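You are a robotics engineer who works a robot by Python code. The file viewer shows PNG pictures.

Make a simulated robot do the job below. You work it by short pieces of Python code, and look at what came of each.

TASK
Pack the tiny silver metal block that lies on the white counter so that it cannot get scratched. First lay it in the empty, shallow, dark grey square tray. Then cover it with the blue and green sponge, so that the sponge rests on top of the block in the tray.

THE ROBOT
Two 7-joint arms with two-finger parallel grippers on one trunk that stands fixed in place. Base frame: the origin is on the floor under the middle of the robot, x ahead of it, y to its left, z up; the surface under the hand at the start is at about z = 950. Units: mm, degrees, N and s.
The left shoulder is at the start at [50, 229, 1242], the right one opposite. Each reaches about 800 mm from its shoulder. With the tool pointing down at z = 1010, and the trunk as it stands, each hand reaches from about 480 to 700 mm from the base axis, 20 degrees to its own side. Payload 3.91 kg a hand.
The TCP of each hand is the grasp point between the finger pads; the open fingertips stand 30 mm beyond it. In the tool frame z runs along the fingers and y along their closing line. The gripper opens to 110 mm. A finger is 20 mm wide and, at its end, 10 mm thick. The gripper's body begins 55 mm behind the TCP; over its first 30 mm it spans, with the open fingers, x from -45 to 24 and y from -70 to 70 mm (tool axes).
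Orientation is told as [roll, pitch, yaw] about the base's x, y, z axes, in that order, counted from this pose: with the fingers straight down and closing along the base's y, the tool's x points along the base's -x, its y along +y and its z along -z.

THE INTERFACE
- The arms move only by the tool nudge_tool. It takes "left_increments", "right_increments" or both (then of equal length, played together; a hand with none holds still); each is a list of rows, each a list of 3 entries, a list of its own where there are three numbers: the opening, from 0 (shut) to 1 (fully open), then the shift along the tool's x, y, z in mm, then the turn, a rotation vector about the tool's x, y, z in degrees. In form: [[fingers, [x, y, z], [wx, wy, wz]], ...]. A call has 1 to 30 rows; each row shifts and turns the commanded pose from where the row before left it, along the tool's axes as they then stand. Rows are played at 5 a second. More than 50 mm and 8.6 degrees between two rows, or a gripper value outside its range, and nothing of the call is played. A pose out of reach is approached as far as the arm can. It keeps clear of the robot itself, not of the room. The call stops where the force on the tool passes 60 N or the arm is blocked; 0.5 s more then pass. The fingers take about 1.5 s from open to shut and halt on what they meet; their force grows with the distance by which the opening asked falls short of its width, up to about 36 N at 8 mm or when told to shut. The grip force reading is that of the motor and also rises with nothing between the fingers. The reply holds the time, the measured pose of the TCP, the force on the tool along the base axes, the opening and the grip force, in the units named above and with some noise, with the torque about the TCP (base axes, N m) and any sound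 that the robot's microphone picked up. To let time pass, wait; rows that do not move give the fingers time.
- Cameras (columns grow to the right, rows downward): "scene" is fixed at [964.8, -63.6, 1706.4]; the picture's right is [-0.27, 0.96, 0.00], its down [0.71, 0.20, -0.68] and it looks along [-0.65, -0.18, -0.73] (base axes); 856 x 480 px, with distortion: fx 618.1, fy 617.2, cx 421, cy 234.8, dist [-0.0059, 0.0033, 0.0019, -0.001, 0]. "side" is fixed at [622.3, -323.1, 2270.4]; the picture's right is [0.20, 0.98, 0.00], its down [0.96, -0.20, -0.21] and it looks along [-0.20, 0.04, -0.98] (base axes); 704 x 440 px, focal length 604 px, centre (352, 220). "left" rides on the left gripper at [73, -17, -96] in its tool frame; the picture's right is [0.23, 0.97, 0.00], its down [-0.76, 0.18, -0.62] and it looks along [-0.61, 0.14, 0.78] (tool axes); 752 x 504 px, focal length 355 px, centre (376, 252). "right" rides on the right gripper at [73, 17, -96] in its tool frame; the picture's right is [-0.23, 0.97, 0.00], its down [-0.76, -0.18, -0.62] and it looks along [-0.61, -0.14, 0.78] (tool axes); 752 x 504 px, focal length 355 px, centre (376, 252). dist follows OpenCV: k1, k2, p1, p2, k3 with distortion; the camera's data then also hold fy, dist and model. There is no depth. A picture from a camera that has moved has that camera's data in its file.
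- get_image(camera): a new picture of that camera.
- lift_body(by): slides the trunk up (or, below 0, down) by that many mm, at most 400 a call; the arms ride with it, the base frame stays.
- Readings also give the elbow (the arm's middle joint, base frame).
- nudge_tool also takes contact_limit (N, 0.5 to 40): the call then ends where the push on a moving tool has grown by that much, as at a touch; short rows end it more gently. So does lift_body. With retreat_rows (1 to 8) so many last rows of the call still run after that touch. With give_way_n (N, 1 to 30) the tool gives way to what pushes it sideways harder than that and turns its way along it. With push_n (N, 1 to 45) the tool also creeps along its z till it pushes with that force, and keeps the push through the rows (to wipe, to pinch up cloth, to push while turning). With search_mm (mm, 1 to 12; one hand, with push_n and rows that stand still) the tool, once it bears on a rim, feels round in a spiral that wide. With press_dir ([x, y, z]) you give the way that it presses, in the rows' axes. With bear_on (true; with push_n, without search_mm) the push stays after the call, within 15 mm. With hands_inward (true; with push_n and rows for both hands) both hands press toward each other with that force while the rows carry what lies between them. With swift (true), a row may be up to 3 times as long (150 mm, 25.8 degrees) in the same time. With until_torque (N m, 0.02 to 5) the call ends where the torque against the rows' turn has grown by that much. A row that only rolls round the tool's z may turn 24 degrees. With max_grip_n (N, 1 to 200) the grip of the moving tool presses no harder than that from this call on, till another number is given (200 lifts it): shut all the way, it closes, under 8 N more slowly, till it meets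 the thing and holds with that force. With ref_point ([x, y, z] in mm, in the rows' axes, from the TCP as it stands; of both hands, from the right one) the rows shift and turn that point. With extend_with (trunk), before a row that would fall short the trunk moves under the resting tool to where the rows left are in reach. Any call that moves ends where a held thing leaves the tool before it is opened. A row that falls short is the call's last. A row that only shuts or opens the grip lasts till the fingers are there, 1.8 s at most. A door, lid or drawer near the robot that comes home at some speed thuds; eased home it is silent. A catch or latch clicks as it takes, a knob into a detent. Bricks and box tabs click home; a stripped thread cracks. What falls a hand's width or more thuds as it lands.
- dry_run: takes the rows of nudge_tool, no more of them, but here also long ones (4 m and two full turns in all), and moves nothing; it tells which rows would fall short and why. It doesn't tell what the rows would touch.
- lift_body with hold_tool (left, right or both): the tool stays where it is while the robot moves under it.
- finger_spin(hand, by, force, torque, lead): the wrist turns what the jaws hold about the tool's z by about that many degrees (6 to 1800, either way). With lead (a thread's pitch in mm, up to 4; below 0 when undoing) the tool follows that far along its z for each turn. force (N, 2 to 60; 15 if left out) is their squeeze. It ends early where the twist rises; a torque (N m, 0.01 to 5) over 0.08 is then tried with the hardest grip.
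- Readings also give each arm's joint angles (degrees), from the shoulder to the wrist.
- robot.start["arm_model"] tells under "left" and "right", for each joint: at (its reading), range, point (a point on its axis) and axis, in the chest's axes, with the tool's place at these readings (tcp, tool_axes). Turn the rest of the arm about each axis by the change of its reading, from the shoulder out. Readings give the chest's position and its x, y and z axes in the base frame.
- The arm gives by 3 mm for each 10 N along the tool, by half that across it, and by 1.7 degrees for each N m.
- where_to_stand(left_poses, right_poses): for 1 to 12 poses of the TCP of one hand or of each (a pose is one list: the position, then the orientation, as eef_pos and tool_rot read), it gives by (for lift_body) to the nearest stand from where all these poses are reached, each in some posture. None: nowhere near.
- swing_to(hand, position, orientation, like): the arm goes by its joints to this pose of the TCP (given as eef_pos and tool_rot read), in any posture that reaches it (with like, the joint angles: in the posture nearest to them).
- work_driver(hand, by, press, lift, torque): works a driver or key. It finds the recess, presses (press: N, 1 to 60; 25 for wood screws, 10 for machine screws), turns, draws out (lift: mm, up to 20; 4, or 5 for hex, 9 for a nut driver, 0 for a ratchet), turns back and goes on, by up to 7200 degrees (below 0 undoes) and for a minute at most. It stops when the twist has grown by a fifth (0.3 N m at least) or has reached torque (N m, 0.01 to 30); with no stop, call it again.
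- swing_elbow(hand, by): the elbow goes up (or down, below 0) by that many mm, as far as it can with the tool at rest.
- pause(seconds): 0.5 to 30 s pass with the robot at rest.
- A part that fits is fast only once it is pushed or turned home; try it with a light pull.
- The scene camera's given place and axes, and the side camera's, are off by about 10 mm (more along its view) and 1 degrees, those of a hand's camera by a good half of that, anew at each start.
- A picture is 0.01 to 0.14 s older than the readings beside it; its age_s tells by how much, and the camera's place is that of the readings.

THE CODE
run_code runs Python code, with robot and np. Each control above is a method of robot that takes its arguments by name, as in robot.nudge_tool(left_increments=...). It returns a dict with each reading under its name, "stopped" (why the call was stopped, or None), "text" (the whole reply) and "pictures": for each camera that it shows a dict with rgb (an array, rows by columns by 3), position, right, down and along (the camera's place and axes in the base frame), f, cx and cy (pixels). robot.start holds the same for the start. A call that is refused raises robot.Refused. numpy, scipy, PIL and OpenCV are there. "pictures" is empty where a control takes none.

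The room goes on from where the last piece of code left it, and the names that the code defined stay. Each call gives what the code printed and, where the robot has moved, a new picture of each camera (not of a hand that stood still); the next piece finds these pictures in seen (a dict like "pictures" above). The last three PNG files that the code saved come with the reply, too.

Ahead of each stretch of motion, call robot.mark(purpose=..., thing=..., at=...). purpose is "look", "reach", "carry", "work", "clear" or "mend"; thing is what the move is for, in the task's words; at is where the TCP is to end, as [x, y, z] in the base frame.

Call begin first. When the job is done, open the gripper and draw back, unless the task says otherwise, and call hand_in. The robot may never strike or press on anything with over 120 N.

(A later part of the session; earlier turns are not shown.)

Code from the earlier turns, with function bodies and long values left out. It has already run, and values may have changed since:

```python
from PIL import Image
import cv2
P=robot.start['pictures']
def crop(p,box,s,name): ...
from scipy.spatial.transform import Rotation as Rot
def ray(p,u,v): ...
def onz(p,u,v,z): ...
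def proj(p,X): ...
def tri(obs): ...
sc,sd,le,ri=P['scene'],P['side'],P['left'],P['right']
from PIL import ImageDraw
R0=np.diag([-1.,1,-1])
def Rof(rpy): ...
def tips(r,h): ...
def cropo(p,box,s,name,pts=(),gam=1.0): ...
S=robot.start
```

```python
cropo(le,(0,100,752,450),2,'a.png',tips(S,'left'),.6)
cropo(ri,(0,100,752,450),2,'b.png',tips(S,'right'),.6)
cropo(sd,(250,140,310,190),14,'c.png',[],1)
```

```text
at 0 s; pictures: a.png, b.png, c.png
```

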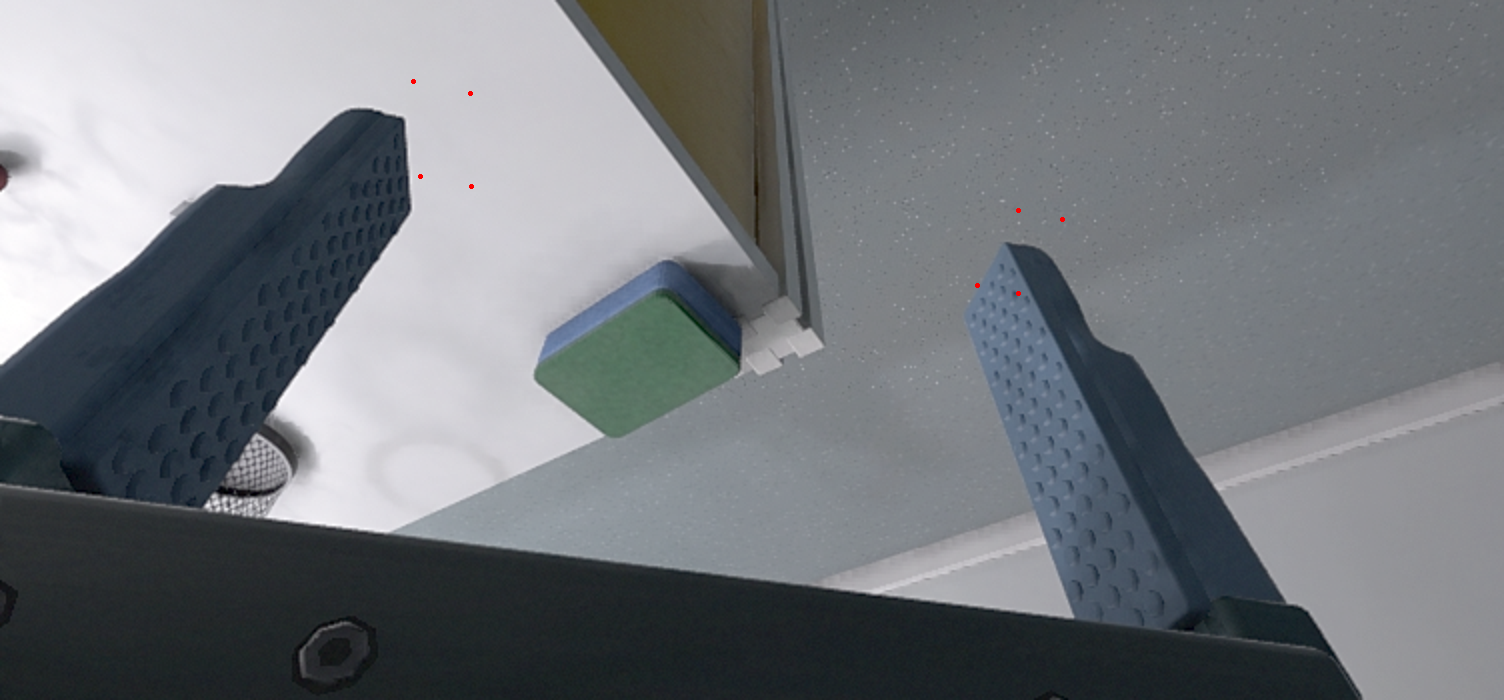

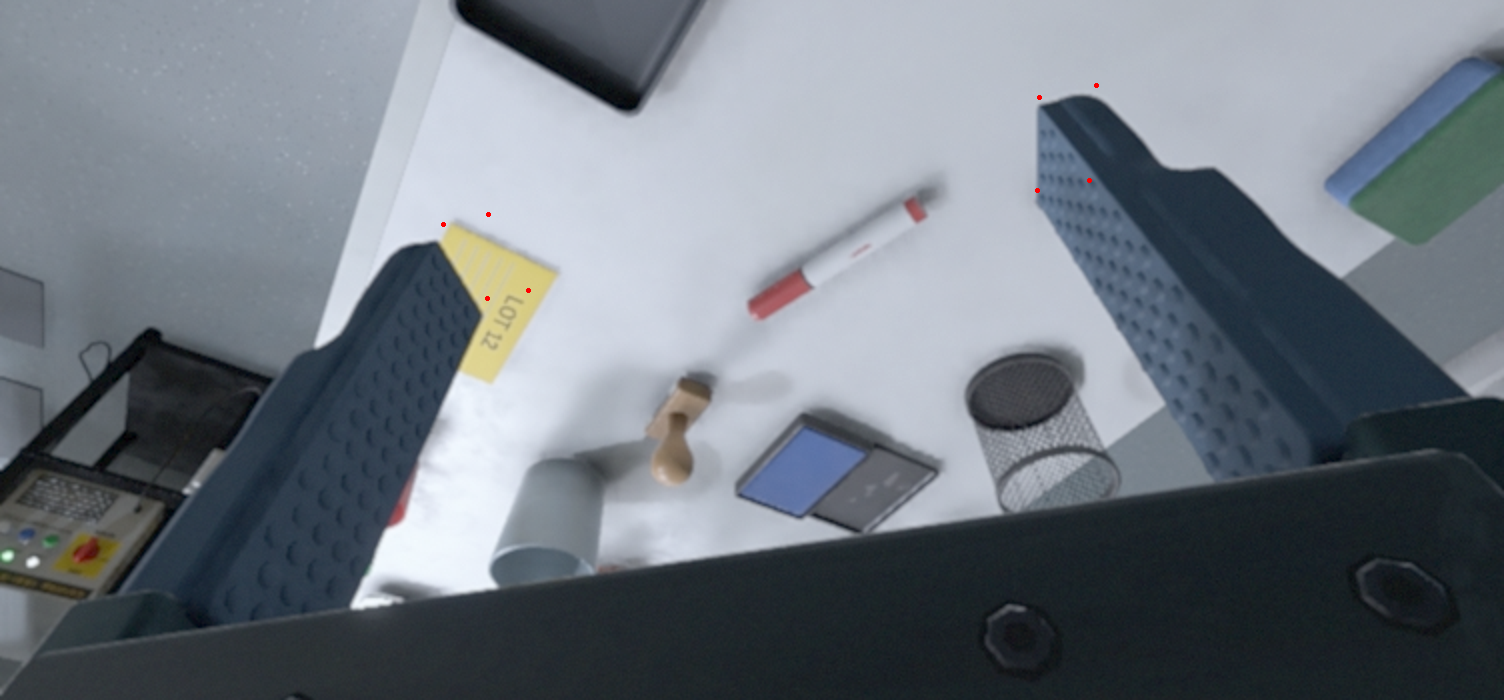

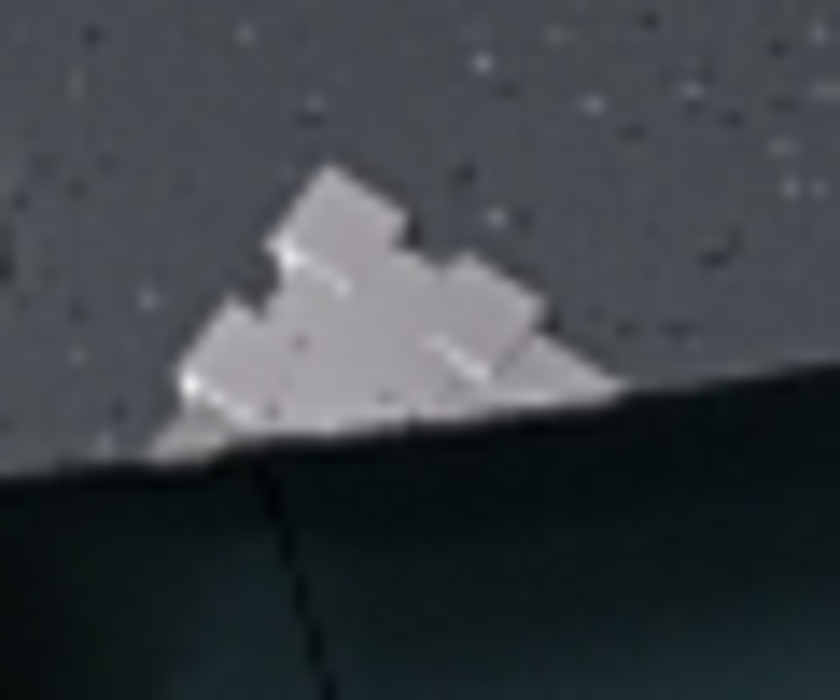

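```python
from scipy.optimize import least_squares
cams=['scene','side','left','right']
def corr(p,c):
    B=np.array([p['right'],p['down'],p['along']],float).T
    U,_,Vt=np.linalg.svd(B);B=U@Vt
    q=dict(p);q['position']=np.array(p['position'])+B@c[:3]
    B2=B@Rot.from_rotvec(np.radians(c[3:6])).as_matrix()
    q['right'],q['down'],q['along']=B2.T
    return q
def C(box,s,u,v): return (box[0]+u/s,box[1]+v/s)
def tp(r,h,x,sgn,t=0):
    return np.array(r[h+'_eef_pos'])+Rof(r[h+'_tool_rot'])@np.array([x,sgn*(r[h+'_grip_width']/2+t),30])
known=[ # cam, pic, X, uv, sigma
('left',le,tp(S,'left',10,-1),(202,159),2),('left',le,tp(S,'left',-10,-1),(205.5,203.5),2),
('left',le,tp(S,'left',10,1),(502.5,221),2),('left',le,tp(S,'left',-10,1),(483,258.5),2),
('right',ri,tp(S,'right',10,-1),(219,221),2),('right',ri,tp(S,'right',-10,-1),(241,258),2),
('right',ri,tp(S,'right',10,1),(519,153),2),('right',ri,tp(S,'right',-10,1),(518,200),2),
('scene',sc,tp(S,'right',-10,-1),C((170,40),7,287,530),1),('scene',sc,tp(S,'right',10,-1),C((170,40),7,335,470),1),
('scene',sc,tp(S,'right',-10,1),C((170,40),7,836,624),1),
('scene',sc,tp(S,'left',-10,-1),C((460,170),7,188,463),1),('scene',sc,tp(S,'left',-10,1),C((460,170),7,797,578),1),
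('side',sd,tp(S,'left',-10,-1),C((405,170),9,238,467),1),('side',sd,tp(S,'left',-10,1,10),C((405,170),9,785,353),1),
]
L={
'c1':[('scene',sc,C((20,270),4,414,73)),('side',sd,C((130,310),5,245,102)),('right',ri,C((200,180),4,104,125))],
'c2':[('scene',sc,C((20,270),4,450,214)),('side',sd,C((130,310),5,385,207)),('right',ri,C((200,180),4,318,229))],
'c3':[('scene',sc,C((20,270),4,80,351)),('side',sd,C((130,310),5,198,462)),('right',ri,C((200,180),4,183,448))],
'c4':[('scene',sc,C((20,270),4,63,198)),('side',sd,C((130,310),5,56,353))],
'pen1':[('scene',sc,C((20,270),4,1035,357)),('side',sd,C((130,310),5,946,96)),('right',ri,C((200,180),4,1031,100))],
'pen2':[('scene',sc,C((20,270),4,790,393)),('side',sd,C((130,310),5,787,217)),('right',ri,C((200,180),4,815,238))],
'knob':[('scene',sc,C((20,270),4,235,493)),('side',sd,C((130,310),5,508,550)),('right',ri,C((200,180),4,544,609))],
'post1':[('scene',sc,C((430,375),7,951,490)),('side',sd,C((425,270),10,802,287)),('left',le,C((255,215),6,943,350))],
'post2':[('scene',sc,C((430,375),7,803,306)),('side',sd,C((425,270),10,630,181)),('left',le,C((255,215),6,829,198))],
'post3':[('scene',sc,C((430,375),7,762,605)),('side',sd,C((425,270),10,694,463)),('left',le,C((255,215),6,752,436))],
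'post4':[('scene',sc,C((180,160),5,893,77)),('side',sd,C((250,140),14,330,162))],
'post5':[('scene',sc,C((180,160),5,946,143)),('side',sd,C((250,140),14,545,303))],
'block':[('scene',sc,C((300,350),12,455,372)),('side',sd,C((335,300),14,398,360))],
'sponge':[('scene',sc,C((430,375),7,408,355)),('side',sd,C((425,270),10,392,440)),('left',le,C((255,215),6,385,412))],
't1':[('scene',sc,C((190,205),10,272,732)),('side',sd,C((190,210),9,455,758)),('right',ri,C((200,0),5,582,791))],
't2':[('scene',sc,C((190,205),10,103,312)),('side',sd,C((190,210),9,105,510)),('right',ri,C((200,0),5,124,522))],
't3':[('scene',sc,C((190,205),10,908,500)),('side',sd,C((190,210),9,717,420)),('right',ri,C((200,0),5,828,368))],
}
def BA(zprior=None):
    names=list(L)
    X0=[tri([(p,*uv) for _,p,uv in L[n]])[0] for n in names]
    def res(x):
        c={k:x[6*i:6*i+6] for i,k in enumerate(cams)};X=dict(zip(names,x[24:].reshape(-1,3)));r=[]
        for k in cams:
            s=np.array([7,7,12,.7,.7,.7]) if k in('scene','side') else np.array([4,4,6,.45,.45,.45])
            r+=list(c[k]/s)
        for k,p,Y,uv,s in known: r+=list((proj(corr(p,c[k]),Y)-uv)/s)
        for n in names:
            for k,p,uv in L[n]: r+=list((proj(corr(p,c[k]),X[n])-uv)/(1.5 if n=='sponge' else 0.5 if k in('scene','side') else .8))
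        for n in('c2','c3','c4'): r.append((X[n][2]-X['c1'][2])/.3)
        for n in('post2','post3','post4','post5'): r.append((X[n][2]-X['post1'][2])/.3)
        for n in('t2','t3'): r.append((X[n][2]-X['t1'][2])/.5)
        r.append((X['post1'][2]-X['c1'][2]-1)/2)
        if zprior: r.append((X['c1'][2]-zprior[0])/zprior[1])
        return np.array(r)
    o=least_squares(res,np.r_[np.zeros(24),np.ravel(X0)],loss='soft_l1')
    sdv=np.sqrt(np.diag(np.linalg.inv(o.jac.T@o.jac)))
    c={k:o.x[6*i:6*i+6] for i,k in enumerate(cams)};X=dict(zip(names,o.x[24:].reshape(-1,3)))
    print('cost',o.cost,len(o.fun),np.abs(o.fun).max())
    for k in c: print(k,np.round(c[k],2).tolist())
    for i,n in enumerate(X): print(n,X[n],sdv[24+3*i:27+3*i])
    return c,X
cc,X=BA()
```

```text
cost 20.606589501707518 158 2.119102466522122
scene [3.15, 3.67, -1.69, 0.73, -0.02, 0.42]
side [-0.82, -0.53, 18.67, 0.09, 0.14, -0.06]
left [5.61, -7.42, 11.13, -0.19, 0.4, -0.06]
right [5.09, -4.47, 12.35, 0.34, -0.03, 0.53]
c1 [ 509.  -670.3  951.2] [1.9 2.1 2.2]
c2 [ 563.8 -619.   951.2] [1.8 1.9 2.3]
c3 [ 649.9 -711.5  951.1] [1.9 2.3 2.3]
c4 [ 594.8 -762.9  951.2] [2.1 2.4 2.3]
pen1 [ 567.2 -379.9  957.4] [1.4 1.2 2.2]
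pen2 [ 603.  -455.3  958.3] [1.5 1.5 2.3]
knob [ 706.  -579.1 1009.8] [1.6 1.9 2.4]
post1 [584.8  22.5 950. ] [1.3 1.3 2. ]
post2 [555.5  -8.  950. ] [1.2 1.1 2. ]
post3 [615.1  -7.7 949.9] [1.3 1.2 2. ]
post4 [ 159.1 -405.1  950. ] [2.3 1.6 2. ]
post5 [ 189.  -374.8  950. ] [2.1 1.5 2. ]
block [ 579.  -287.   959.5] [1.5 1.1 2.8]
sponge [598.2 -76.7 976.6] [1.7 1.5 2.7]
t1 [ 462.7 -528.9  966.1] [1.6 1.4 1.9]
t2 [ 387.2 -600.3  965.9] [1.8 1.7 2. ]
t3 [ 393.  -453.8  966.1] [1.5 1.2 1.9]
at 0 s; pictures: none, as the robot has not moved
```

```python
cs,cd,cl,cr=[corr(P[k],cc[k]) for k in cams]
def quad(p,box,s,uvs,z):
    Q=np.array([onz(p,*C(box,s,*uv),z) for uv in uvs])
    e=np.roll(Q,-1,0)-Q
    print('centre',Q.mean(0),'len',np.linalg.norm(e,axis=1),'ang',np.degrees(np.arctan2(e[:,1],e[:,0])))
    return Q
quad(cs,(300,350),12,[(388,252),(606,350),(512,492),(298,392)],961)
quad(cd,(335,300),14,[(303,292),(495,291),(495,428),(303,430)],961)
quad(cs,(430,375),7,[(490,78),(725,345),(312,655),(92,360)],977)
quad(cd,(425,270),10,[(352,165),(630,305),(432,712),(155,572)],977)
quad(cl,(255,215),6,[(455,180),(700,418),(310,640),(50,438)],977)

from scipy.interpolate import PchipInterpolator
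def mkrows(p0,R0_,poses,grips):
    rows=[];p=np.array(p0,float);R=R0_
    for (q,Rq),g in zip(poses,grips):
        rows.append([float(g),(R.T@(q-p)).tolist(),np.degrees(Rot.from_matrix(R.T@Rq).as_rotvec()).tolist()])
        p,R=np.array(q),Rq
    return rows
def ease(n): 
    t=np.arange(1,n+1)/n; return 0.35*t+0.65*(3*t*t-2*t**3)
def bez(ctrl,s):
    c=np.array(ctrl,float);T=np.linspace(0,1,400)
    from math import comb
    m=len(c)-1
    Q=sum(comb(m,i)*(T**i*(1-T)**(m-i))[:,None]*c[i] for i in range(m+1))
    d=np.r_[0,np.cumsum(np.linalg.norm(np.diff(Q,axis=0),axis=1))]
    return np.array([np.interp(s*d[-1],d,Q[:,k]) for k in range(3)]).T
def path(p0,rpy0,ctrl,rpy1,n,g0,g1,turn=(0,1),gspan=(0,1)):
    s=ease(n);Q=bez([p0]+list(ctrl),s)
    Ra,Rb=Rof(rpy0),Rof(rpy1);w=Rot.from_matrix(Rb@Ra.T).as_rotvec()
    a=np.clip((s-turn[0])/(turn[1]-turn[0]),0,1);b=np.clip((s-gspan[0])/(gspan[1]-gspan[0]),0,1)
    return mkrows(p0,Ra,[(q,Rot.from_rotvec(w*k).as_matrix()@Ra) for q,k in zip(Q,a)],g0+(g1-g0)*b)
rows=path(S['right_eef_pos'],[0,0,0],[[579,-287,1150],[579,-287,1040]],[0,0,-12],13,1,0.52)
print(robot.dry_run(right_increments=rows)['text'])
W=[([579,-287,1060],-12),([579,-287,982],-12),([579,-287,1050],-12),([390,-527,1050],-47),([390,-527,985],-47),([390,-527,1060],-47),([598,-77,1060],-38),([598,-77,987],-38)]
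rr=mkrows(S['right_eef_pos'],R0,[(np.array(q,float),Rof([0,0,y])) for q,y in W],[.5]*len(W))
print(robot.dry_run(right_increments=rr)['text'])
```

```text
centre [ 579.8 -287.1  961. ] len [28.9 20.  28.2 19.8] ang [  79.1  -11.6 -101.3  170.4]
centre [ 579.  -286.8  961. ] len [28.9 20.3 28.8 20.5] ang [  78.6  -12.1 -101.1  168.2]
centre [597.9 -77.2 977. ] len [65.6 95.8 64.8 94.8] ang [  50.2  -38.7 -130.7  141.8]
centre [598.1 -76.  977. ] len [64.4 95.  63.3 95.4] ang [  51.2  -39.9 -128.5  140.7]
centre [602.3 -77.7 977. ] len [64.2 93.8 65.7 93.2] ang [  49.7  -38.7 -130.8  140.4]
every row is in reach
right hand would fall short: row 7, 8 (row 7: the arm would meet the robot's body; short by 272.0 mm and 4.0 degrees; another posture of the arm reaches the last pose; with extend_with the robot looks for a place from which the rows are in reach)
at 0 s; pictures: scene, side
```

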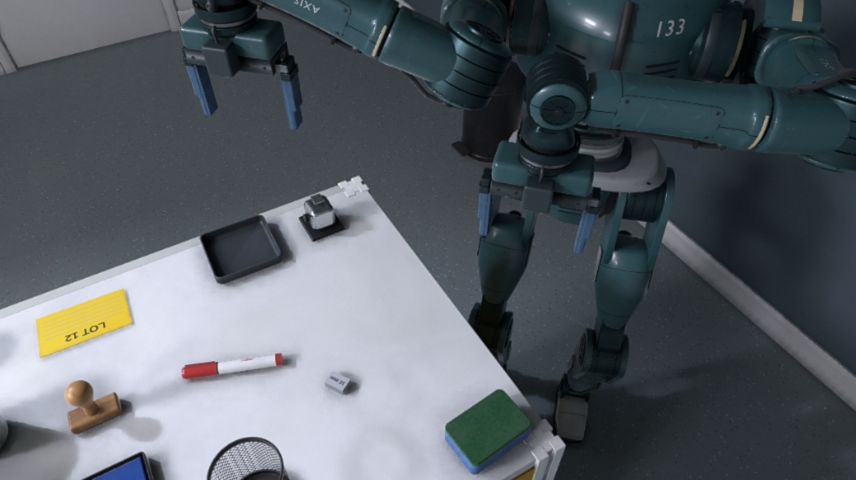

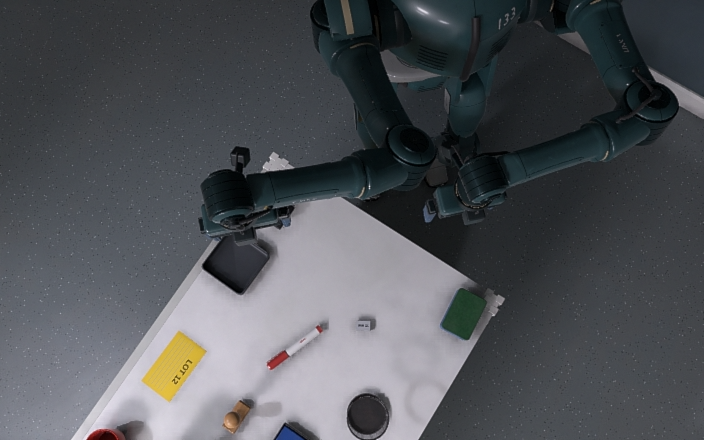

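```python
W2=W+[([598,-77,1050],-38),([390,-527,1050],-47),([390,-527,1000],-47)]
rr=mkrows(S['right_eef_pos'],R0,[(np.array(q,float),Rof([0,0,y])) for q,y in W2],[.5]*len(W2))
for tgt in ([430,60,1158],[440,120,1158],[450,180,1158],[450,260,1158]):
    ll=mkrows(S['left_eef_pos'],R0,[(np.array(tgt,float),R0)]*len(W2),[1]*len(W2))
    print(tgt,robot.dry_run(right_increments=rr,left_increments=ll)['text'])
```

```text
[430, 60, 1158] right hand would fall short: row 7, 8, 9, 10 (row 7: the arm would meet the robot's body; short by 272.0 mm and 4.0 degrees; another posture of the arm reaches the last pose; with extend_with the robot looks for a place from which the rows are in reach)
[440, 120, 1158] right hand would fall short: row 7, 8, 9, 10 (row 7: the arm would meet the robot's body; short by 272.0 mm and 4.0 degrees; another posture of the arm reaches the last pose; with extend_with the robot looks for a place from which the rows are in reach)
[450, 180, 1158] right hand would fall short: row 7, 8, 9, 10 (row 7: the arm would meet the robot's body; short by 272.0 mm and 4.0 degrees; another posture of the arm reaches the last pose; with extend_with the robot looks for a place from which the rows are in reach)
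[450, 260, 1158] right hand would fall short: row 7, 8, 9, 10 (row 7: the arm would meet the robot's body; short by 272.0 mm and 4.0 degrees; another posture of the arm reaches the last pose; with extend_with the robot looks for a place from which the rows are in reach)
at 0 s; pictures: scene, side
```

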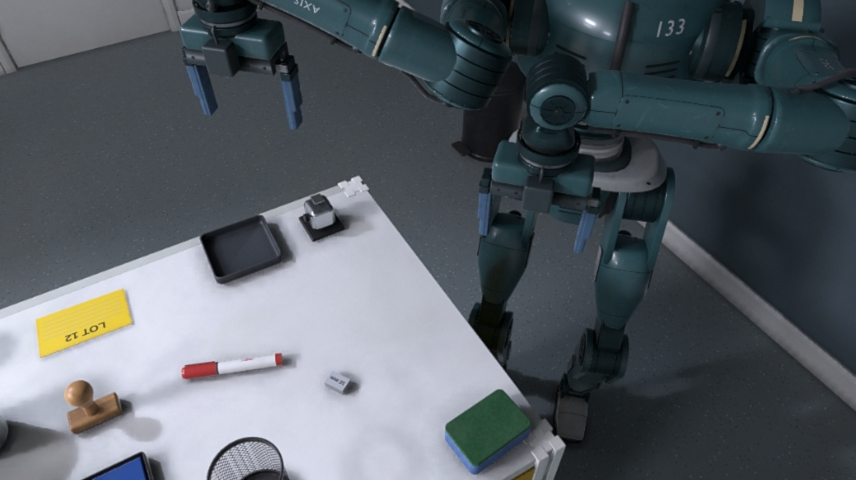

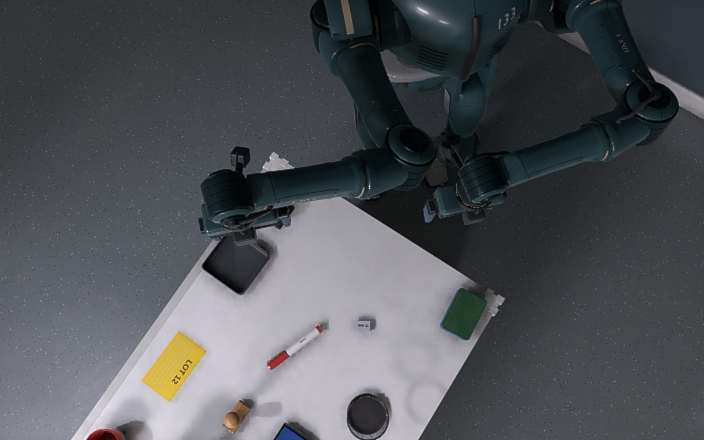

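```python
AM=S['arm_model'];CH=np.array([0,0,1242.])
def fk(h,q):
    m=AM[h];R=np.eye(3);t=np.zeros(3);pts=[]
    for a,p,ax,qq in zip(m['at'],m['point'],m['axis'],q):
        p=np.array(p);ax=np.array(ax)/np.linalg.norm(ax)
        pts.append(R@p+t+CH)
        r=Rot.from_rotvec(ax*np.radians(qq-a)).as_matrix()
        t=t+R@(p-r@p);R=R@r
    return R@np.array(m['tcp'])+t+CH,R@np.array(m['tool_axes']).T,np.array(pts)
def ik(h,pos,rpy,j3,q0):
    lo,hi=np.array(AM[h]['range']).T
    def f(q):
        p,R,_=fk(h,q)
        return np.r_[p-pos,300*Rot.from_matrix(R@Rof(rpy).T).as_rotvec(),(q[2]-j3)]
    o=least_squares(f,np.clip(q0,lo+.1,hi-.1),bounds=(lo,hi));return o.x,o.cost
for pos,y in [([579,-287,1040],-12),([579,-287,982],-12),([390,-527,985],-47),([598,-77,987],-39),([598,-77,1060],-39)]:
    q=np.array(AM['right']['at']);print(pos)
    for j3 in (60,30,0,-20,-40,-60,-80):
        q,c=ik('right',pos,[0,0,y],j3,q);print('  ',q,round(c,1),fk('right',q)[2][3])
print(robot.where_to_stand(right_poses=[list(q)+[0,0,y] for q,y in W2])['text'])
```

```text
[579, -287, 1040]
   [ 73.  -22.5  60.   66.4 114.4 103.9 155.3] 0.0 [ 333.1 -126.4 1165.7]
   [ 62.2 -13.   34.6  66.1 139.3 115.  164.6] 13.6 [ 327.1 -170.4 1114.5]
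   [ 59.9  -7.   24.1  62.2 152.2 115.  172. ] 471.0 [ 326.4 -199.5 1103.3]
   [ 59.2  -6.   22.2  62.5 154.3 115.  172. ] 1133.1 [ 325.  -204.3 1099.7]
   [ 58.6  -4.9  20.3  62.7 156.4 115.  172. ] 2157.4 [ 323.9 -209.4 1096.7]
   [ 58.1  -3.8  18.4  62.7 158.6 115.  172. ] 3544.6 [ 323.  -214.9 1094.5]
   [ 57.8  -2.6  16.6  62.5 160.8 115.  172. ] 5294.9 [ 322.4 -220.9 1093. ]
[579, -287, 982]
   [ 67.1 -21.8  60.   64.7 118.4  98.6 156.9] 0.0 [ 325.  -130.1 1136.7]
   [ 55.1 -10.2  30.   64.7 147.8 110.9 168.7] 0.0 [ 311.7 -183.8 1080.9]
   [ 52.3  -5.8  21.5  66.2 157.4 113.7 172. ] 260.4 [ 305.9 -204.8 1067.6]
   [ 51.5  -4.8  19.6  67.1 159.5 114.5 172. ] 870.8 [ 304.  -209.9 1064.2]
   [ 50.9  -3.8  17.9  67.6 161.2 115.  172. ] 1845.1 [ 302.5 -214.6 1061.6]
   [ 50.6  -2.9  16.5  67.7 162.7 115.  172. ] 3189.2 [ 301.6 -218.8 1060.1]
   [ 50.3  -2.2  15.2  67.6 164.  115.  172. ] 4905.9 [ 300.9 -222.6 1059. ]
[390, -527, 985]
   [ 52.1   3.3  60.8  90.7 132.1 115.  153. ] 0.4 [ 299.3 -264.3 1060.1]
   [ 50.2   3.8  58.6  90.3 134.7 115.  155.4] 442.0 [ 293.3 -266.8 1052.6]
   [ 47.9   4.7  55.9  89.7 137.9 115.  158.3] 1709.7 [ 285.6 -271.2 1044. ]
   [ 45.9   5.7  53.6  89.1 140.9 115.  160.8] 3005.3 [ 278.8 -275.9 1037.2]
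   [ 43.2   7.5  50.4  88.1 145.8 115.  164.7] 4648.2 [ 268.2 -284.7 1028.1]
   [ 37.9  12.1  44.2  86.1 156.5 115.  172. ] 6574.6 [ 245.9 -307.8 1014.2]
   [ 37.6  12.5  43.6  86.  157.1 115.  172. ] 8852.2 [ 244.4 -309.6 1013.5]
[598, -77, 987]
   [108.  -23.  147.   69.8  70.5  55.6 172. ] 12694.3 [ 330.6 -117.9 1315.6]
   [108.  -23.  147.   69.8  70.5  55.6 172. ] 15754.3 [ 330.6 -117.9 1315.6]
   [107.2 -23.  145.6  68.7  71.1  56.9 172. ] 19711.8 [ 331.7 -118.2 1311.7]
   [ 57.8 -23.   39.   68.3 140.  109.9 172. ] 19060.7 [ 303.9 -119.5 1100.4]
   [ 55.8 -23.   35.6  70.9 141.3 111.5 172. ] 20405.4 [ 298.9 -118.6 1092.5]
   [ 54.2 -23.   33.   73.1 142.1 112.8 172. ] 22090.5 [ 294.8 -117.9 1086.4]
   [ 52.9 -23.   30.7  74.9 142.6 113.8 172. ] 24127.0 [ 291.3 -117.3 1081.3]
[598, -77, 1060]
   [117.  -23.  147.   72.9  66.7  61.8 172. ] 14172.1 [ 315.7 -117.9 1358.3]
   [117.  -23.  147.   72.9  66.7  61.8 172. ] 17232.1 [ 315.7 -117.9 1358.3]
   [115.2 -23.  144.2  70.6  67.8  64.4 172. ] 21181.9 [ 319.3 -118.6 1350.5]
   [ 64.9 -23.   38.   68.  135.2 115.  172. ] 18748.8 [ 319.5 -119.2 1133.3]
   [ 63.6 -23.   35.9  69.2 136.3 115.  172. ] 20087.4 [ 316.8 -118.7 1127.4]
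   [ 62.3 -23.   34.   70.5 137.2 115.  172. ] 21786.4 [ 314.2 -118.2 1121.9]
   [ 61.1 -23.   32.2  71.6 138.  115.  172. ] 23848.7 [ 311.6 -117.7 1116.8]
by: 0.0
at 0 s; pictures: scene, side
```

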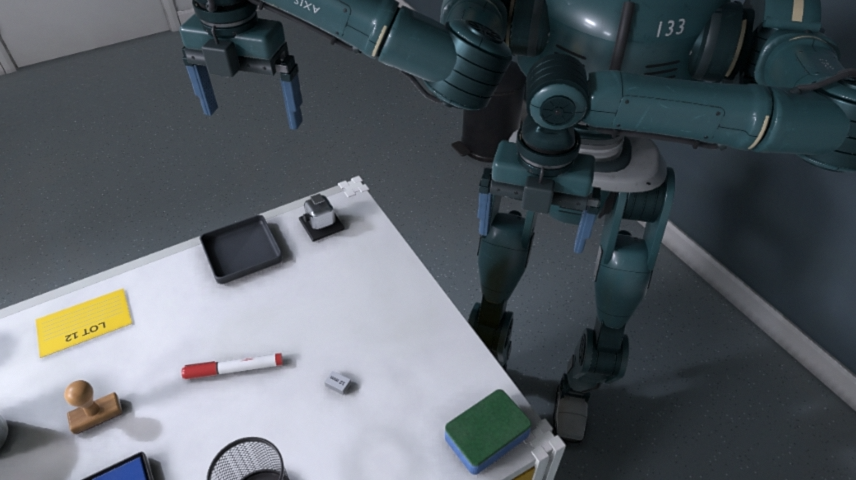

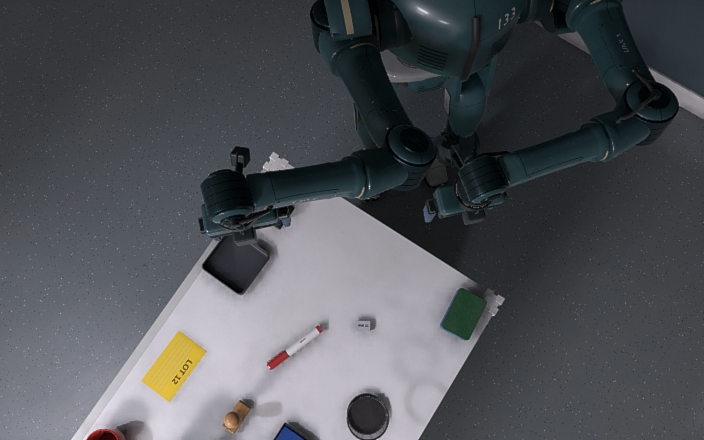

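```python
sols={}
for nm,q0 in (('A',[75,35,-75,65,-105,90,-90]),('B',[75,35,-75,65,75,-90,90])):
  print(nm)
  for pos,y in [([579,-287,1100],-12),([579,-287,982],-12),([390,-527,985],-47),([390,-527,1060],-47),([598,-77,987],-39),([598,-77,1060],-39)]:
    for j3 in (-70,-100):
        q,c=ik('right',pos,[0,0,y],j3,np.array(q0,float));print('  ',pos,q,round(c,1),fk('right',q)[2][3]);sols[nm,tuple(pos),j3]=q
qa=np.array(AM['right']['at'])
for nm in 'AB':
  for j3 in (-70,-100):
    qb=sols[nm,(579,-287,1100),j3];print(nm,j3)
    for t in np.linspace(0,1,9):
        p,R,pts=fk('right',qa+(qb-qa)*t);print('  ',p,R[:,2],pts[3])
```

```text
A
   [579, -287, 1100] [  84.6   37.   -70.    65.7 -101.1  103.3 -141.4] 0.0 [ 308.4 -400.5 1224.5]
   [579, -287, 1100] [ 100.5   38.1 -100.    65.7  -81.1   90.3 -141.2] 0.0 [ 302.4 -404.8 1285.4]
   [579, -287, 982] [  72.    36.5  -70.    64.7 -106.8   91.8 -142.6] 0.0 [ 299.7 -398.4 1168.1]
   [579, -287, 982] [  87.7   37.6 -100.    64.7  -86.7   78.9 -141.1] 0.0 [ 307.2 -402.7 1228.4]
   [390, -527, 985] [  60.4   84.9  -70.    90.8  -92.7   80.5 -127.4] 0.0 [  93.7 -536.1 1225.1]
   [390, -527, 985] [  88.1   85.1 -100.    90.8  -90.3   78.1 -127.3] 0.0 [  95.9 -536.2 1237. ]
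   [390, -527, 1060] [  72.5   86.2  -70.    92.2  -91.1   92.6 -127.3] 0.0 [  89.8 -537.  1236.7]
   [390, -527, 1060] [ 100.7   86.3 -100.    92.2  -89.3   90.7 -127.3] 0.0 [  89.5 -537.1 1246. ]
   [598, -77, 987] [  74.9    7.1  -70.    48.7 -113.1   93.2 -102.7] 0.0 [ 351.1 -248.4 1168.2]
   [598, -77, 987] [  87.4    8.2 -100.    48.7  -85.1   80.5 -100.7] 0.0 [ 359.2 -253.4 1224.6]
   [598, -77, 1060] [  82.2    7.9  -70.    50.6 -108.2   99.4 -101.2] 0.0 [ 357.8 -252.7 1207.1]
   [598, -77, 1060] [  95.2    9.  -100.    50.6  -80.2   86.2 -100.2] 0.0 [ 358.3 -257.8 1266.4]
B
   [579, -287, 1100] [  84.6   37.   -70.    65.6   78.9 -103.3   38.6] 0.0 [ 308.4 -400.5 1224.6]
   [579, -287, 1100] [ 100.5   38.1 -100.    65.6   99.   -90.3   38.8] 0.0 [ 302.4 -404.7 1285.5]
   [579, -287, 982] [ 72.   36.5 -70.   64.7  73.2 -91.8  37.4] 0.0 [ 299.8 -398.3 1168.2]
   [579, -287, 982] [  87.7   37.6 -100.    64.7   93.3  -78.9   38.9] 0.0 [ 307.3 -402.5 1228.4]
   [390, -527, 985] [ 60.4  84.9 -70.   90.8  87.3 -80.6  52.6] 0.0 [  93.7 -536.1 1225.1]
   [390, -527, 985] [  88.1   85.1 -100.    90.8   89.7  -78.1   52.7] 0.0 [  96.  -536.2 1237. ]
   [390, -527, 1060] [ 72.5  86.2 -70.   92.1  88.9 -92.6  52.7] 0.0 [  89.9 -537.  1236.7]
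   [390, -527, 1060] [ 100.8   86.3 -100.    92.1   90.7  -90.7   52.7] 0.0 [  89.6 -537.1 1246. ]
   [598, -77, 987] [ 75.    7.1 -70.   48.6  66.9 -93.2  77.3] 0.0 [ 351.2 -248.3 1168.3]
   [598, -77, 987] [  87.4    8.1 -100.    48.6   95.   -80.5   79.3] 0.0 [ 359.2 -253.3 1224.6]
   [598, -77, 1060] [ 82.3   7.8 -70.   50.5  71.8 -99.4  78.8] 0.0 [ 357.8 -252.6 1207.2]
   [598, -77, 1060] [  95.2    9.  -100.    50.5   99.8  -86.2   79.8] 0.0 [ 358.3 -257.7 1266.5]
A -70
   [ 386.6 -447.6 1260. ] [ 0. -0. -1.] [ 344.9 -177.3 1324.8]
   [ 292.  -481.6 1343.2] [-0.4 -0.2 -0.9] [ 350.5 -208.  1317.9]
   [ 216.8 -446.4 1440. ] [-0.7 -0.2 -0.6] [ 353.2 -237.4 1309. ]
   [ 193.  -349.5 1517.7] [-0.9  0.  -0.4] [ 353.3 -265.7 1298.1]
   [ 236.4 -225.7 1542. ] [-0.9  0.4 -0.2] [ 350.8 -293.2 1285.5]
   [ 335.4 -126.  1493. ] [-0.6  0.7 -0.3] [ 345.5 -320.2 1271.3]
   [ 453.2  -96.  1377.8] [-0.3  0.8 -0.6] [ 337. -347. 1256.]
   [ 544.6 -154.8 1230.8] [-0.   0.5 -0.9] [ 324.8 -373.8 1240.1]
   [ 579. -287. 1100.] [-0. -0. -1.] [ 308.4 -400.5 1224.5]
A -100
   [ 386.6 -447.6 1260. ] [ 0. -0. -1.] [ 344.9 -177.3 1324.8]
   [ 289.1 -485.6 1369.3] [-0.3 -0.3 -0.9] [ 347.4 -207.9 1329.2]
   [ 200.8 -441.4 1480.7] [-0.7 -0.4 -0.6] [ 347.5 -236.6 1331.1]
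   [ 161.4 -324.6 1559.4] [-0.9 -0.1 -0.4] [ 345.8 -264.1 1330.2]
   [ 195.7 -178.9 1573.9] [-0.9  0.3 -0.2] [ 342.5 -291.1 1326.2]
   [ 297.9  -66.4 1510.9] [-0.7  0.6 -0.3] [ 337.3 -318.3 1319.2]
   [ 429.5  -40.9 1384.1] [-0.4  0.7 -0.6] [ 329.6 -346.3 1309.6]
   [ 537.1 -121.9 1231.2] [-0.1  0.5 -0.9] [ 318.2 -375.3 1298.1]
   [ 579. -287. 1100.] [-0. -0. -1.] [ 302.4 -404.8 1285.4]
B -70
   [ 386.6 -447.6 1260. ] [ 0. -0. -1.] [ 344.9 -177.3 1324.8]
   [ 356.6 -566.1 1374.8] [-0.  -0.7 -0.7] [ 350.5 -207.9 1317.9]
   [ 325.5 -589.2 1550.5] [-0.2 -1.  -0.1] [ 353.2 -237.4 1309. ]
   [ 338.3 -493.8 1710. ] [-0.2 -0.7  0.7] [ 353.3 -265.6 1298.2]
   [ 418.9 -325.1 1769.5] [ 0.1 -0.1  1. ] [ 350.8 -293.1 1285.6]
   [ 541.5 -171.8 1686.6] [0.5 0.5 0.7] [ 345.5 -320.1 1271.4]
   [ 641.3 -111.4 1489. ] [0.7 0.7 0. ] [ 337.  -346.9 1256.1]
   [ 657.6 -164.3 1262. ] [ 0.6  0.5 -0.7] [ 324.8 -373.8 1240.2]
   [ 579. -287. 1100.] [-0. -0. -1.] [ 308.4 -400.5 1224.6]
B -100
   [ 386.6 -447.6 1260. ] [ 0. -0. -1.] [ 344.9 -177.3 1324.8]
   [ 353.2 -558.3 1405.1] [ 0.  -0.7 -0.7] [ 347.4 -207.8 1329.2]
   [ 306.  -556.6 1602.6] [-0.1 -1.   0. ] [ 347.5 -236.6 1331.1]
   [ 298.2 -424.1 1764.8] [-0.2 -0.7  0.7] [ 345.8 -264.  1330.2]
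   [ 367.5 -224.7 1808.9] [-0.  0.  1.] [ 342.5 -291.  1326.2]
   [ 496.   -65.8 1704.3] [0.3 0.6 0.7] [ 337.4 -318.2 1319.2]
   [ 614.5  -29.9 1491.8] [ 0.6  0.8 -0. ] [ 329.6 -346.2 1309.7]
   [ 650.  -124.5 1260.7] [ 0.5  0.5 -0.7] [ 318.3 -375.2 1298.1]
   [ 579. -287. 1100.] [-0. -0. -1.] [ 302.4 -404.7 1285.5]
at 0 s; pictures: none, as the robot has not moved
```

```python
def rpy_of(R): return Rot.from_matrix(R@R0.T).as_euler('xyz',degrees=True)
def tilt(y,t): return rpy_of(Rof([0,0,y])@Rot.from_euler('y',t,degrees=True).as_matrix())
for t in (-10,0,8,15):
  for z in (987,1040):
    print('tilt',t,z,Rof(tilt(141,t))[:,2].round(2).tolist())
    for j3 in (0,15,25,40,60,147):
        q,c=ik('right',[598,-77,z],tilt(141,t),j3,np.array([65,-20,j3,45,170-j3,100,30.]))
        if c<5: print('    ',q,round(c,1),fk('right',q)[2][3])
def dry(W,h='right',r=S):
    rr=mkrows(r[h+'_eef_pos'],Rof(r[h+'_tool_rot']),[(np.array(q,float),Rof(y)) for q,y in W],[.5]*len(W))
    return robot.dry_run(**{h+'_increments':rr})['text']
for t in (0,8,15):
    W3=[([579,-287,1060],[0,0,78]),([579,-287,982],[0,0,78]),([579,-287,1030],[0,0,78]),([390,-527,1030],[0,0,133]),([390,-527,985],[0,0,133]),([390,-527,1040],[0,0,133]),([560,-300,1050],tilt(138,t/2)),([598,-77,1040],tilt(141,t)),([598,-77,987],tilt(141,t))]
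    print(t,dry(W3))
```

```text
tilt -10 987 [-0.13, 0.11, -0.98]
     [ 65.7 -18.7  16.7  36.3 164.  107.4  46.4] 1.6 [ 327.2 -134.9 1138. ]
     [ 66.8 -21.   25.   36.  155.5 106.4  43.9] 0.0 [ 325.9 -125.7 1143.6]
     [ 98.3 -23.  147.   35.7  45.6  76.7  38.5] 0.1 [ 339.  -117.9 1267.1]
tilt -10 1040 [-0.13, 0.11, -0.98]
     [ 69.7 -19.4  16.8  39.  164.  113.8  46.8] 1.8 [ 332.7 -131.7 1157.8]
     [ 70.8 -21.8  25.   38.7 155.3 112.8  44. ] 0.0 [ 330.8 -121.7 1163.7]
tilt 0 987 [0.0, 0.0, -1.0]
     [ 59.3 -23.   14.4  48.4 155.  106.   44.3] 0.2 [ 306.9 -112.5 1112. ]
tilt 0 1040 [0.0, 0.0, -1.0]
     [ 63.8 -23.   13.4  50.2 156.1 112.4  44.4] 1.5 [ 316.3 -112.1 1132.9]
tilt 8 987 [0.11, -0.09, -0.99]
     [ 53.9 -19.9   0.   55.8 161.2 105.7  48.8] 0.0 [ 297.3 -123.4 1086.4]
tilt 8 1040 [0.11, -0.09, -0.99]
     [ 58.7 -20.2   0.   57.5 161.6 112.1  48.2] 0.0 [ 308.9 -121.8 1107.9]
tilt 15 987 [0.2, -0.16, -0.97]
     [ 50.1 -22.7  -0.   60.8 152.6 102.5  47.2] 0.0 [ 282.2 -109.3 1074. ]
tilt 15 1040 [0.2, -0.16, -0.97]
     [ 55.  -23.   -0.2  62.6 153.1 109.1  46. ] 0.0 [ 295.3 -107.8 1094.9]
0 right hand would fall short: row 8, 9 (row 8: the arm would meet the other arm; short by 143.0 mm and 2.0 degrees; another posture of the arm reaches the last pose; with extend_with the robot looks for a place from which the rows are in reach)
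8 right hand would fall short: row 8, 9 (row 8: the arm would meet the robot's body; short by 167.0 mm and 4.0 degrees; another posture of the arm reaches the last pose; with extend_with the robot looks for a place from which the rows are in reach)
15 right hand would fall short: row 8, 9 (row 8: the arm would meet the robot's body; short by 191.0 mm and 6.0 degrees; another posture of the arm reaches the last pose; with extend_with the robot looks for a place from which the rows are in reach)
at 0 s; pictures: scene, side
```

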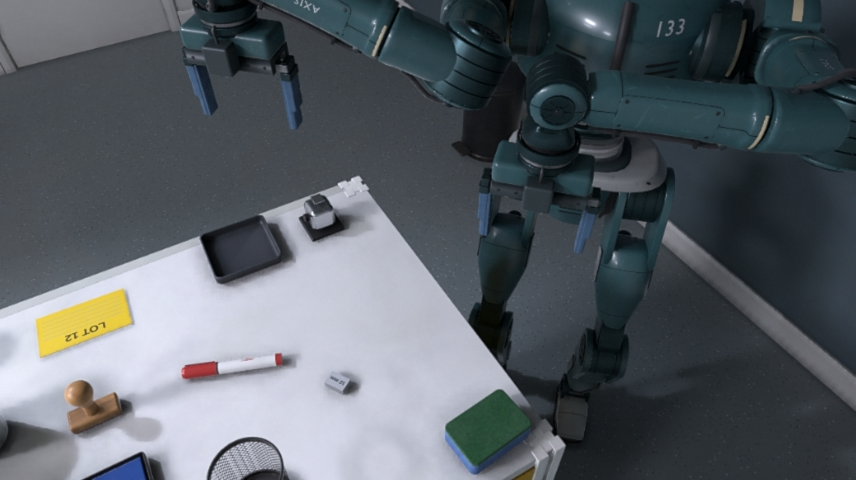

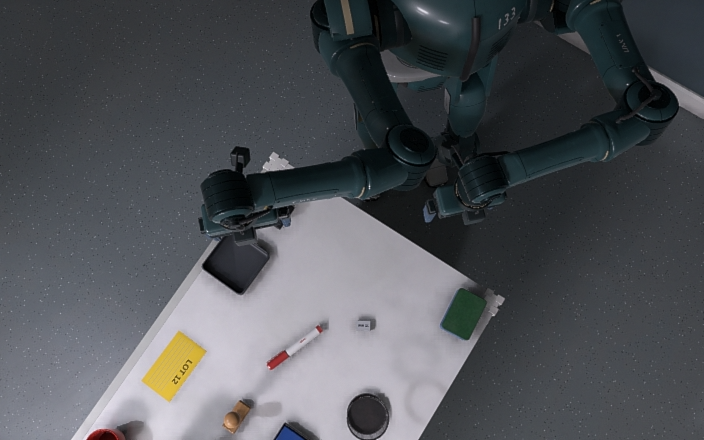

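```python
def dry2(W,tgt,r=S):
    rr=mkrows(r['right_eef_pos'],Rof(r['right_tool_rot']),[(np.array(q,float),Rof(y)) for q,y in W],[.5]*len(W))
    ll=mkrows(r['left_eef_pos'],R0,[(np.array(tgt,float),R0)]*len(W),[1]*len(W))
    return robot.dry_run(right_increments=rr,left_increments=ll)['text']
for t in (0,-5,-10,-15,-20):
    W3=[([579,-287,1060],[0,0,78]),([579,-287,982],[0,0,78]),([579,-287,1030],[0,0,78]),([390,-527,1030],[0,0,133]),([390,-527,985],[0,0,133]),([390,-527,1030],[0,0,133]),([600,-300,1040],tilt(138,t)),([598,-77,1030],tilt(141,t)),([598,-77,987],tilt(141,t))]
    print(t,dry2(W3,[440,160,1158]))
```

```text
0 right hand would fall short: row 8 (row 8: the arm would meet the robot's body; short by 90.0 mm and 2.0 degrees; another posture of the arm reaches the last pose; with extend_with the robot looks for a place from which the rows are in reach)
-5 every row is in reach
-10 every row is in reach
-15 every row is in reach
-20 every row is in reach
at 0 s; pictures: scene, side
```

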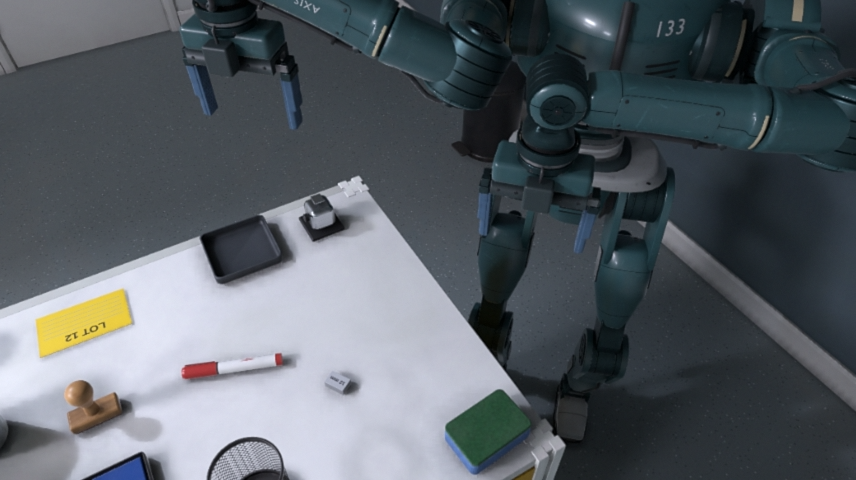

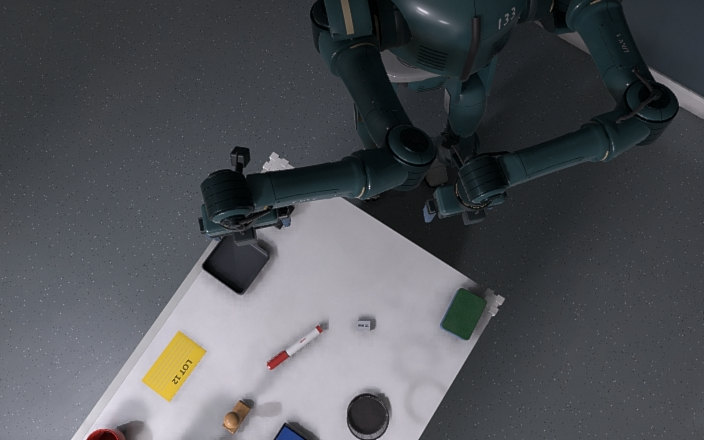

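```python
for t,tg in ((-10,[430,60,1158]),(-10,[430,110,1158]),(-10,[440,160,1158]),(-14,[430,110,1158])):
    W3=[([579,-287,1060],[0,0,78]),([579,-287,982],[0,0,78]),([579,-287,1030],[0,0,78]),([390,-527,1030],[0,0,133]),([390,-527,985],[0,0,133]),([390,-527,1030],[0,0,133]),([570,-330,1040],tilt(138,t)),([598,-77,1035],tilt(141,t)),([598,-77,987],tilt(141,t)),([598,-77,1030],tilt(141,t)),([570,-330,1040],tilt(138,t)),([390,-527,1040],tilt(133,t)),([390,-527,1000],tilt(133,t)),([390,-527,1100],tilt(133,t))]
    print(t,tg,dry2(W3,tg))
print(onz(cd,368,415,1050),onz(cd,368,410,950),onz(cs,322,227,955))
```

```text
-10 [430, 60, 1158] every row is in reach
-10 [430, 110, 1158] every row is in reach
-10 [440, 160, 1158] every row is in reach
-14 [430, 110, 1158] every row is in reach
[ 747.3 -315.6 1050. ] [ 748.4 -312.9  950. ] [ 307.  -418.7  955. ]
at 0 s; pictures: scene, side
```

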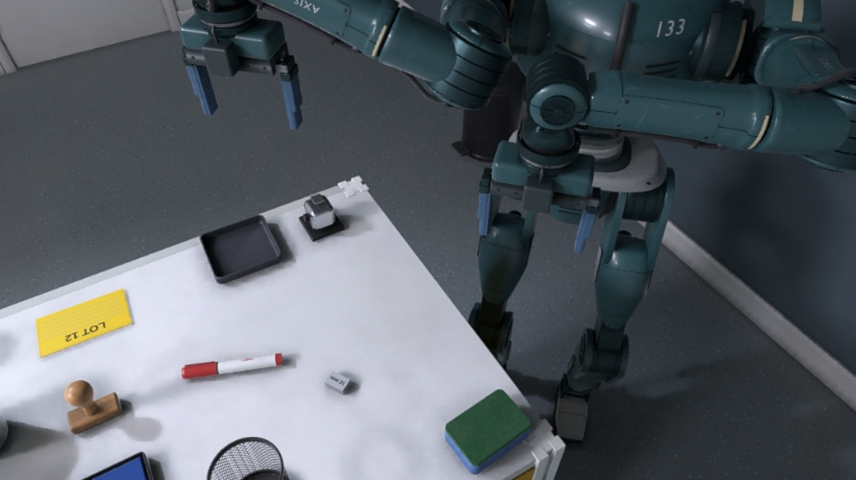

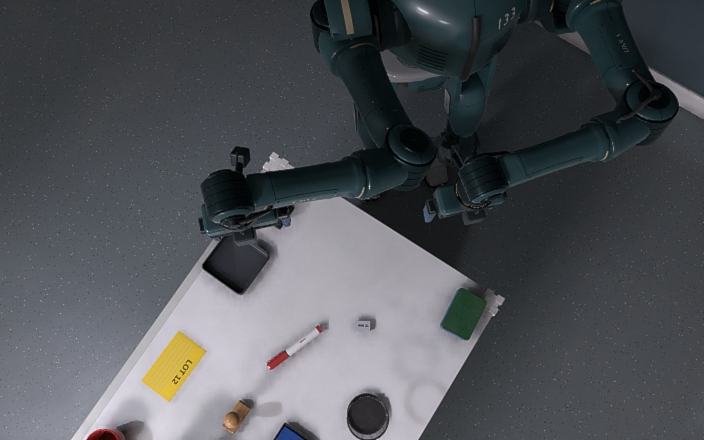

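```python
print(onz(cs,668,245,0),onz(cs,850,398,0),onz(cl,420,390,0),onz(cl,750,283,0),onz(cd,700,118,0))
q=np.array(AM['left']['at'])
for j3 in(-88,-100):
    q,c=ik('left',[435,80,1158],[0,0,0],j3,q);print(q,c,fk('left',q)[2][3])
```

```text
[-782.9  410.7    0. ] [-273.3  943.8    0. ] [2357.6  702.6    0. ] [1076.2 1965.8    0. ] [  28.4 1211.5    0. ]
[ 103.8   28.   -88.    99.1  -76.6   96.4 -108. ] 6.935574549146244e-27 [ 324.7  357.1 1310.2]
[ 113.4   27.4 -100.    99.1  -69.4   88.  -110.5] 8.190763388215857e-26 [ 312.3  354.4 1351.6]
at 0 s; pictures: none, as the robot has not moved
```

```python
n=15
rr=path(S['right_eef_pos'],[0,0,0],[[579,-287,1140],[579,-287,1030]],[0,0,78.7],n,1,0.42)
ll=path(S['left_eef_pos'],[0,0,0],[[435,85,1158]],[0,0,0],n,1,1)
t=robot.dry_run(right_increments=rr,left_increments=ll)['text'];print(t)
if t.startswith('every'):
    robot.mark(purpose='reach',thing='tiny silver metal block',at=[579,-287,982])
    r1=robot.nudge_tool(right_increments=rr,left_increments=ll);print(r1['text'])
```

```text
every row is in reach
time: 3.6
left_eef_pos: [436.2, 85.1, 1158.1]
left_tool_rot: [0.0, 0.0, 0.0]
left_force: [-0.7, 0.6, 0.3]
left_wrist_torque: [0.02, -0.02, 0.02]
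left_grip_width: 110.1
left_grasp_force: 0.1
left_joint angles: [103.7, 28.9, -88.0, 99.3, -76.7, 96.5, -108.7]
left_elbow: [323.3, 360.7, 1306.7]
right_eef_pos: [578.6, -286.7, 1029.6]
right_tool_rot: [0.2, 0.1, 79.0]
right_force: [0.1, -0.1, 0.8]
right_wrist_torque: [0.0, -0.01, 0.04]
right_grip_width: 45.4
right_grasp_force: 0.1
right_joint angles: [73.1, -23.0, 62.4, 66.1, 112.9, 102.0, 64.1]
right_elbow: [331.6, -125.5, 1164.9]
left joints allow a turn about the tool's z of: [60.0, -310.0]
right joints allow a turn about the tool's z of: [100.0, -240.0]
trunk travel left (down, up): [-462.0, 41.0]
chest position: [-0.6, -0.5, 1242.7]
chest axes: [[1.0, 0.0, 0.0], [0.0, 1.0, 0.0], [0.0, 0.0, 1.0]]
at 4 s; pictures: scene, right, left, side
```

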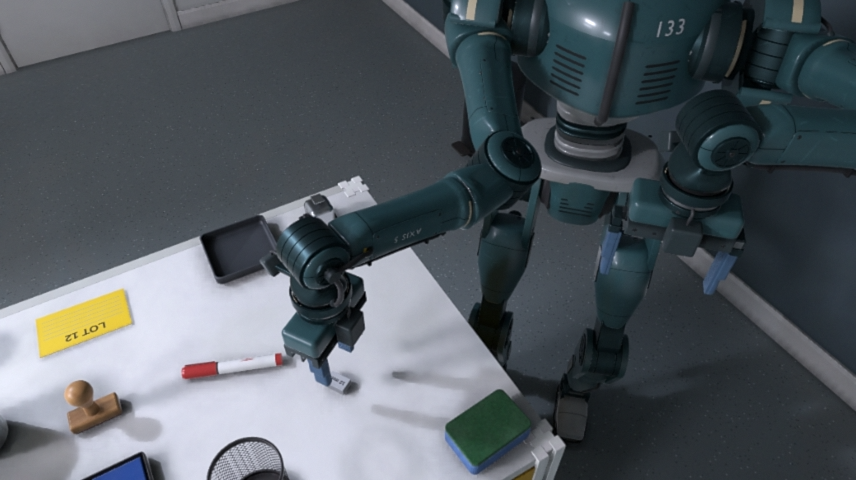

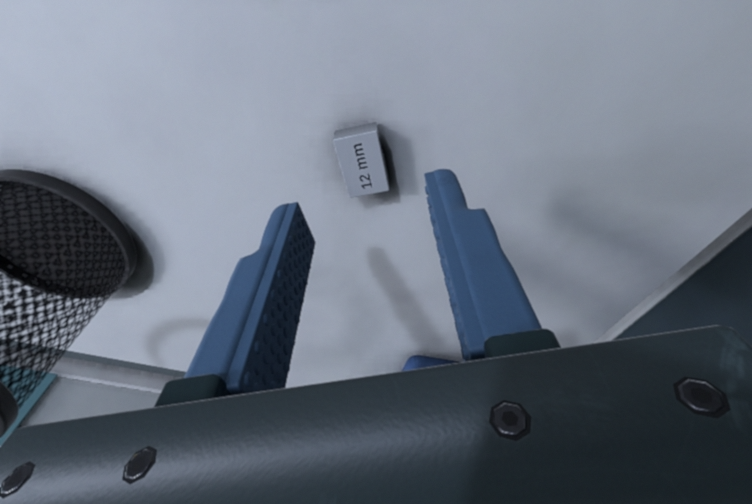

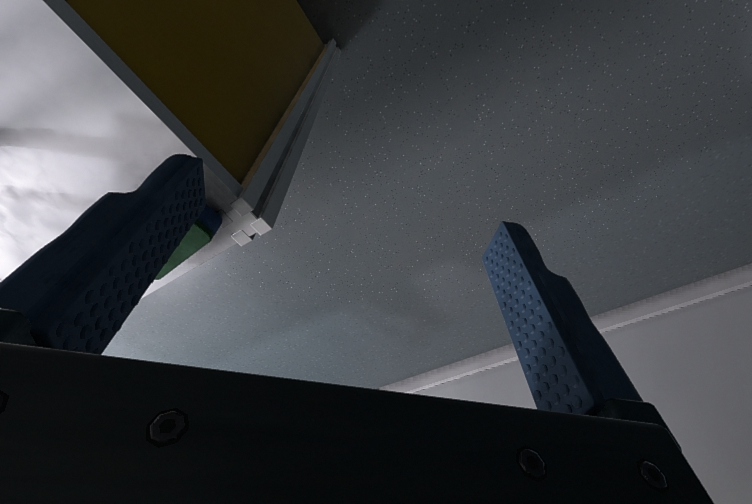

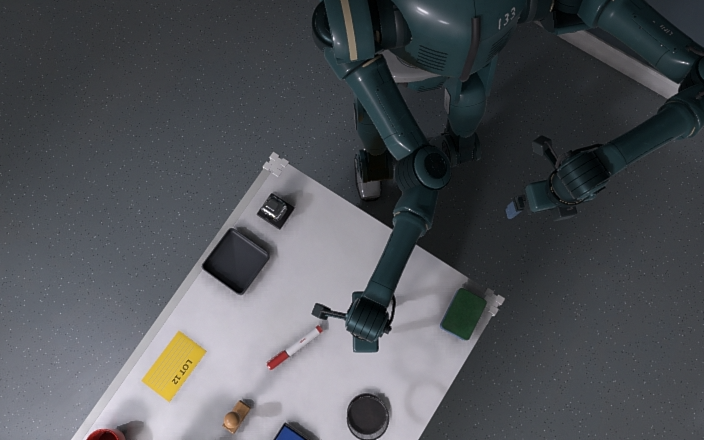

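```python
P1=dict(seen)
c1r=corr(P1['right'],cc['right'])
cropo(c1r,(275,105,475,265),6,'a.png',tips(r1,'right')+[[579,-287,962]],.8)
cropo(corr(P1['scene'],cc['scene']),(290,320,380,405),11,'b.png',tips(r1,'right'),.8)
cropo(P1['side'],(190,185,305,305),8,'c.png',[],.7)
```

```text
at 4 s; pictures: a.png, b.png, c.png
```

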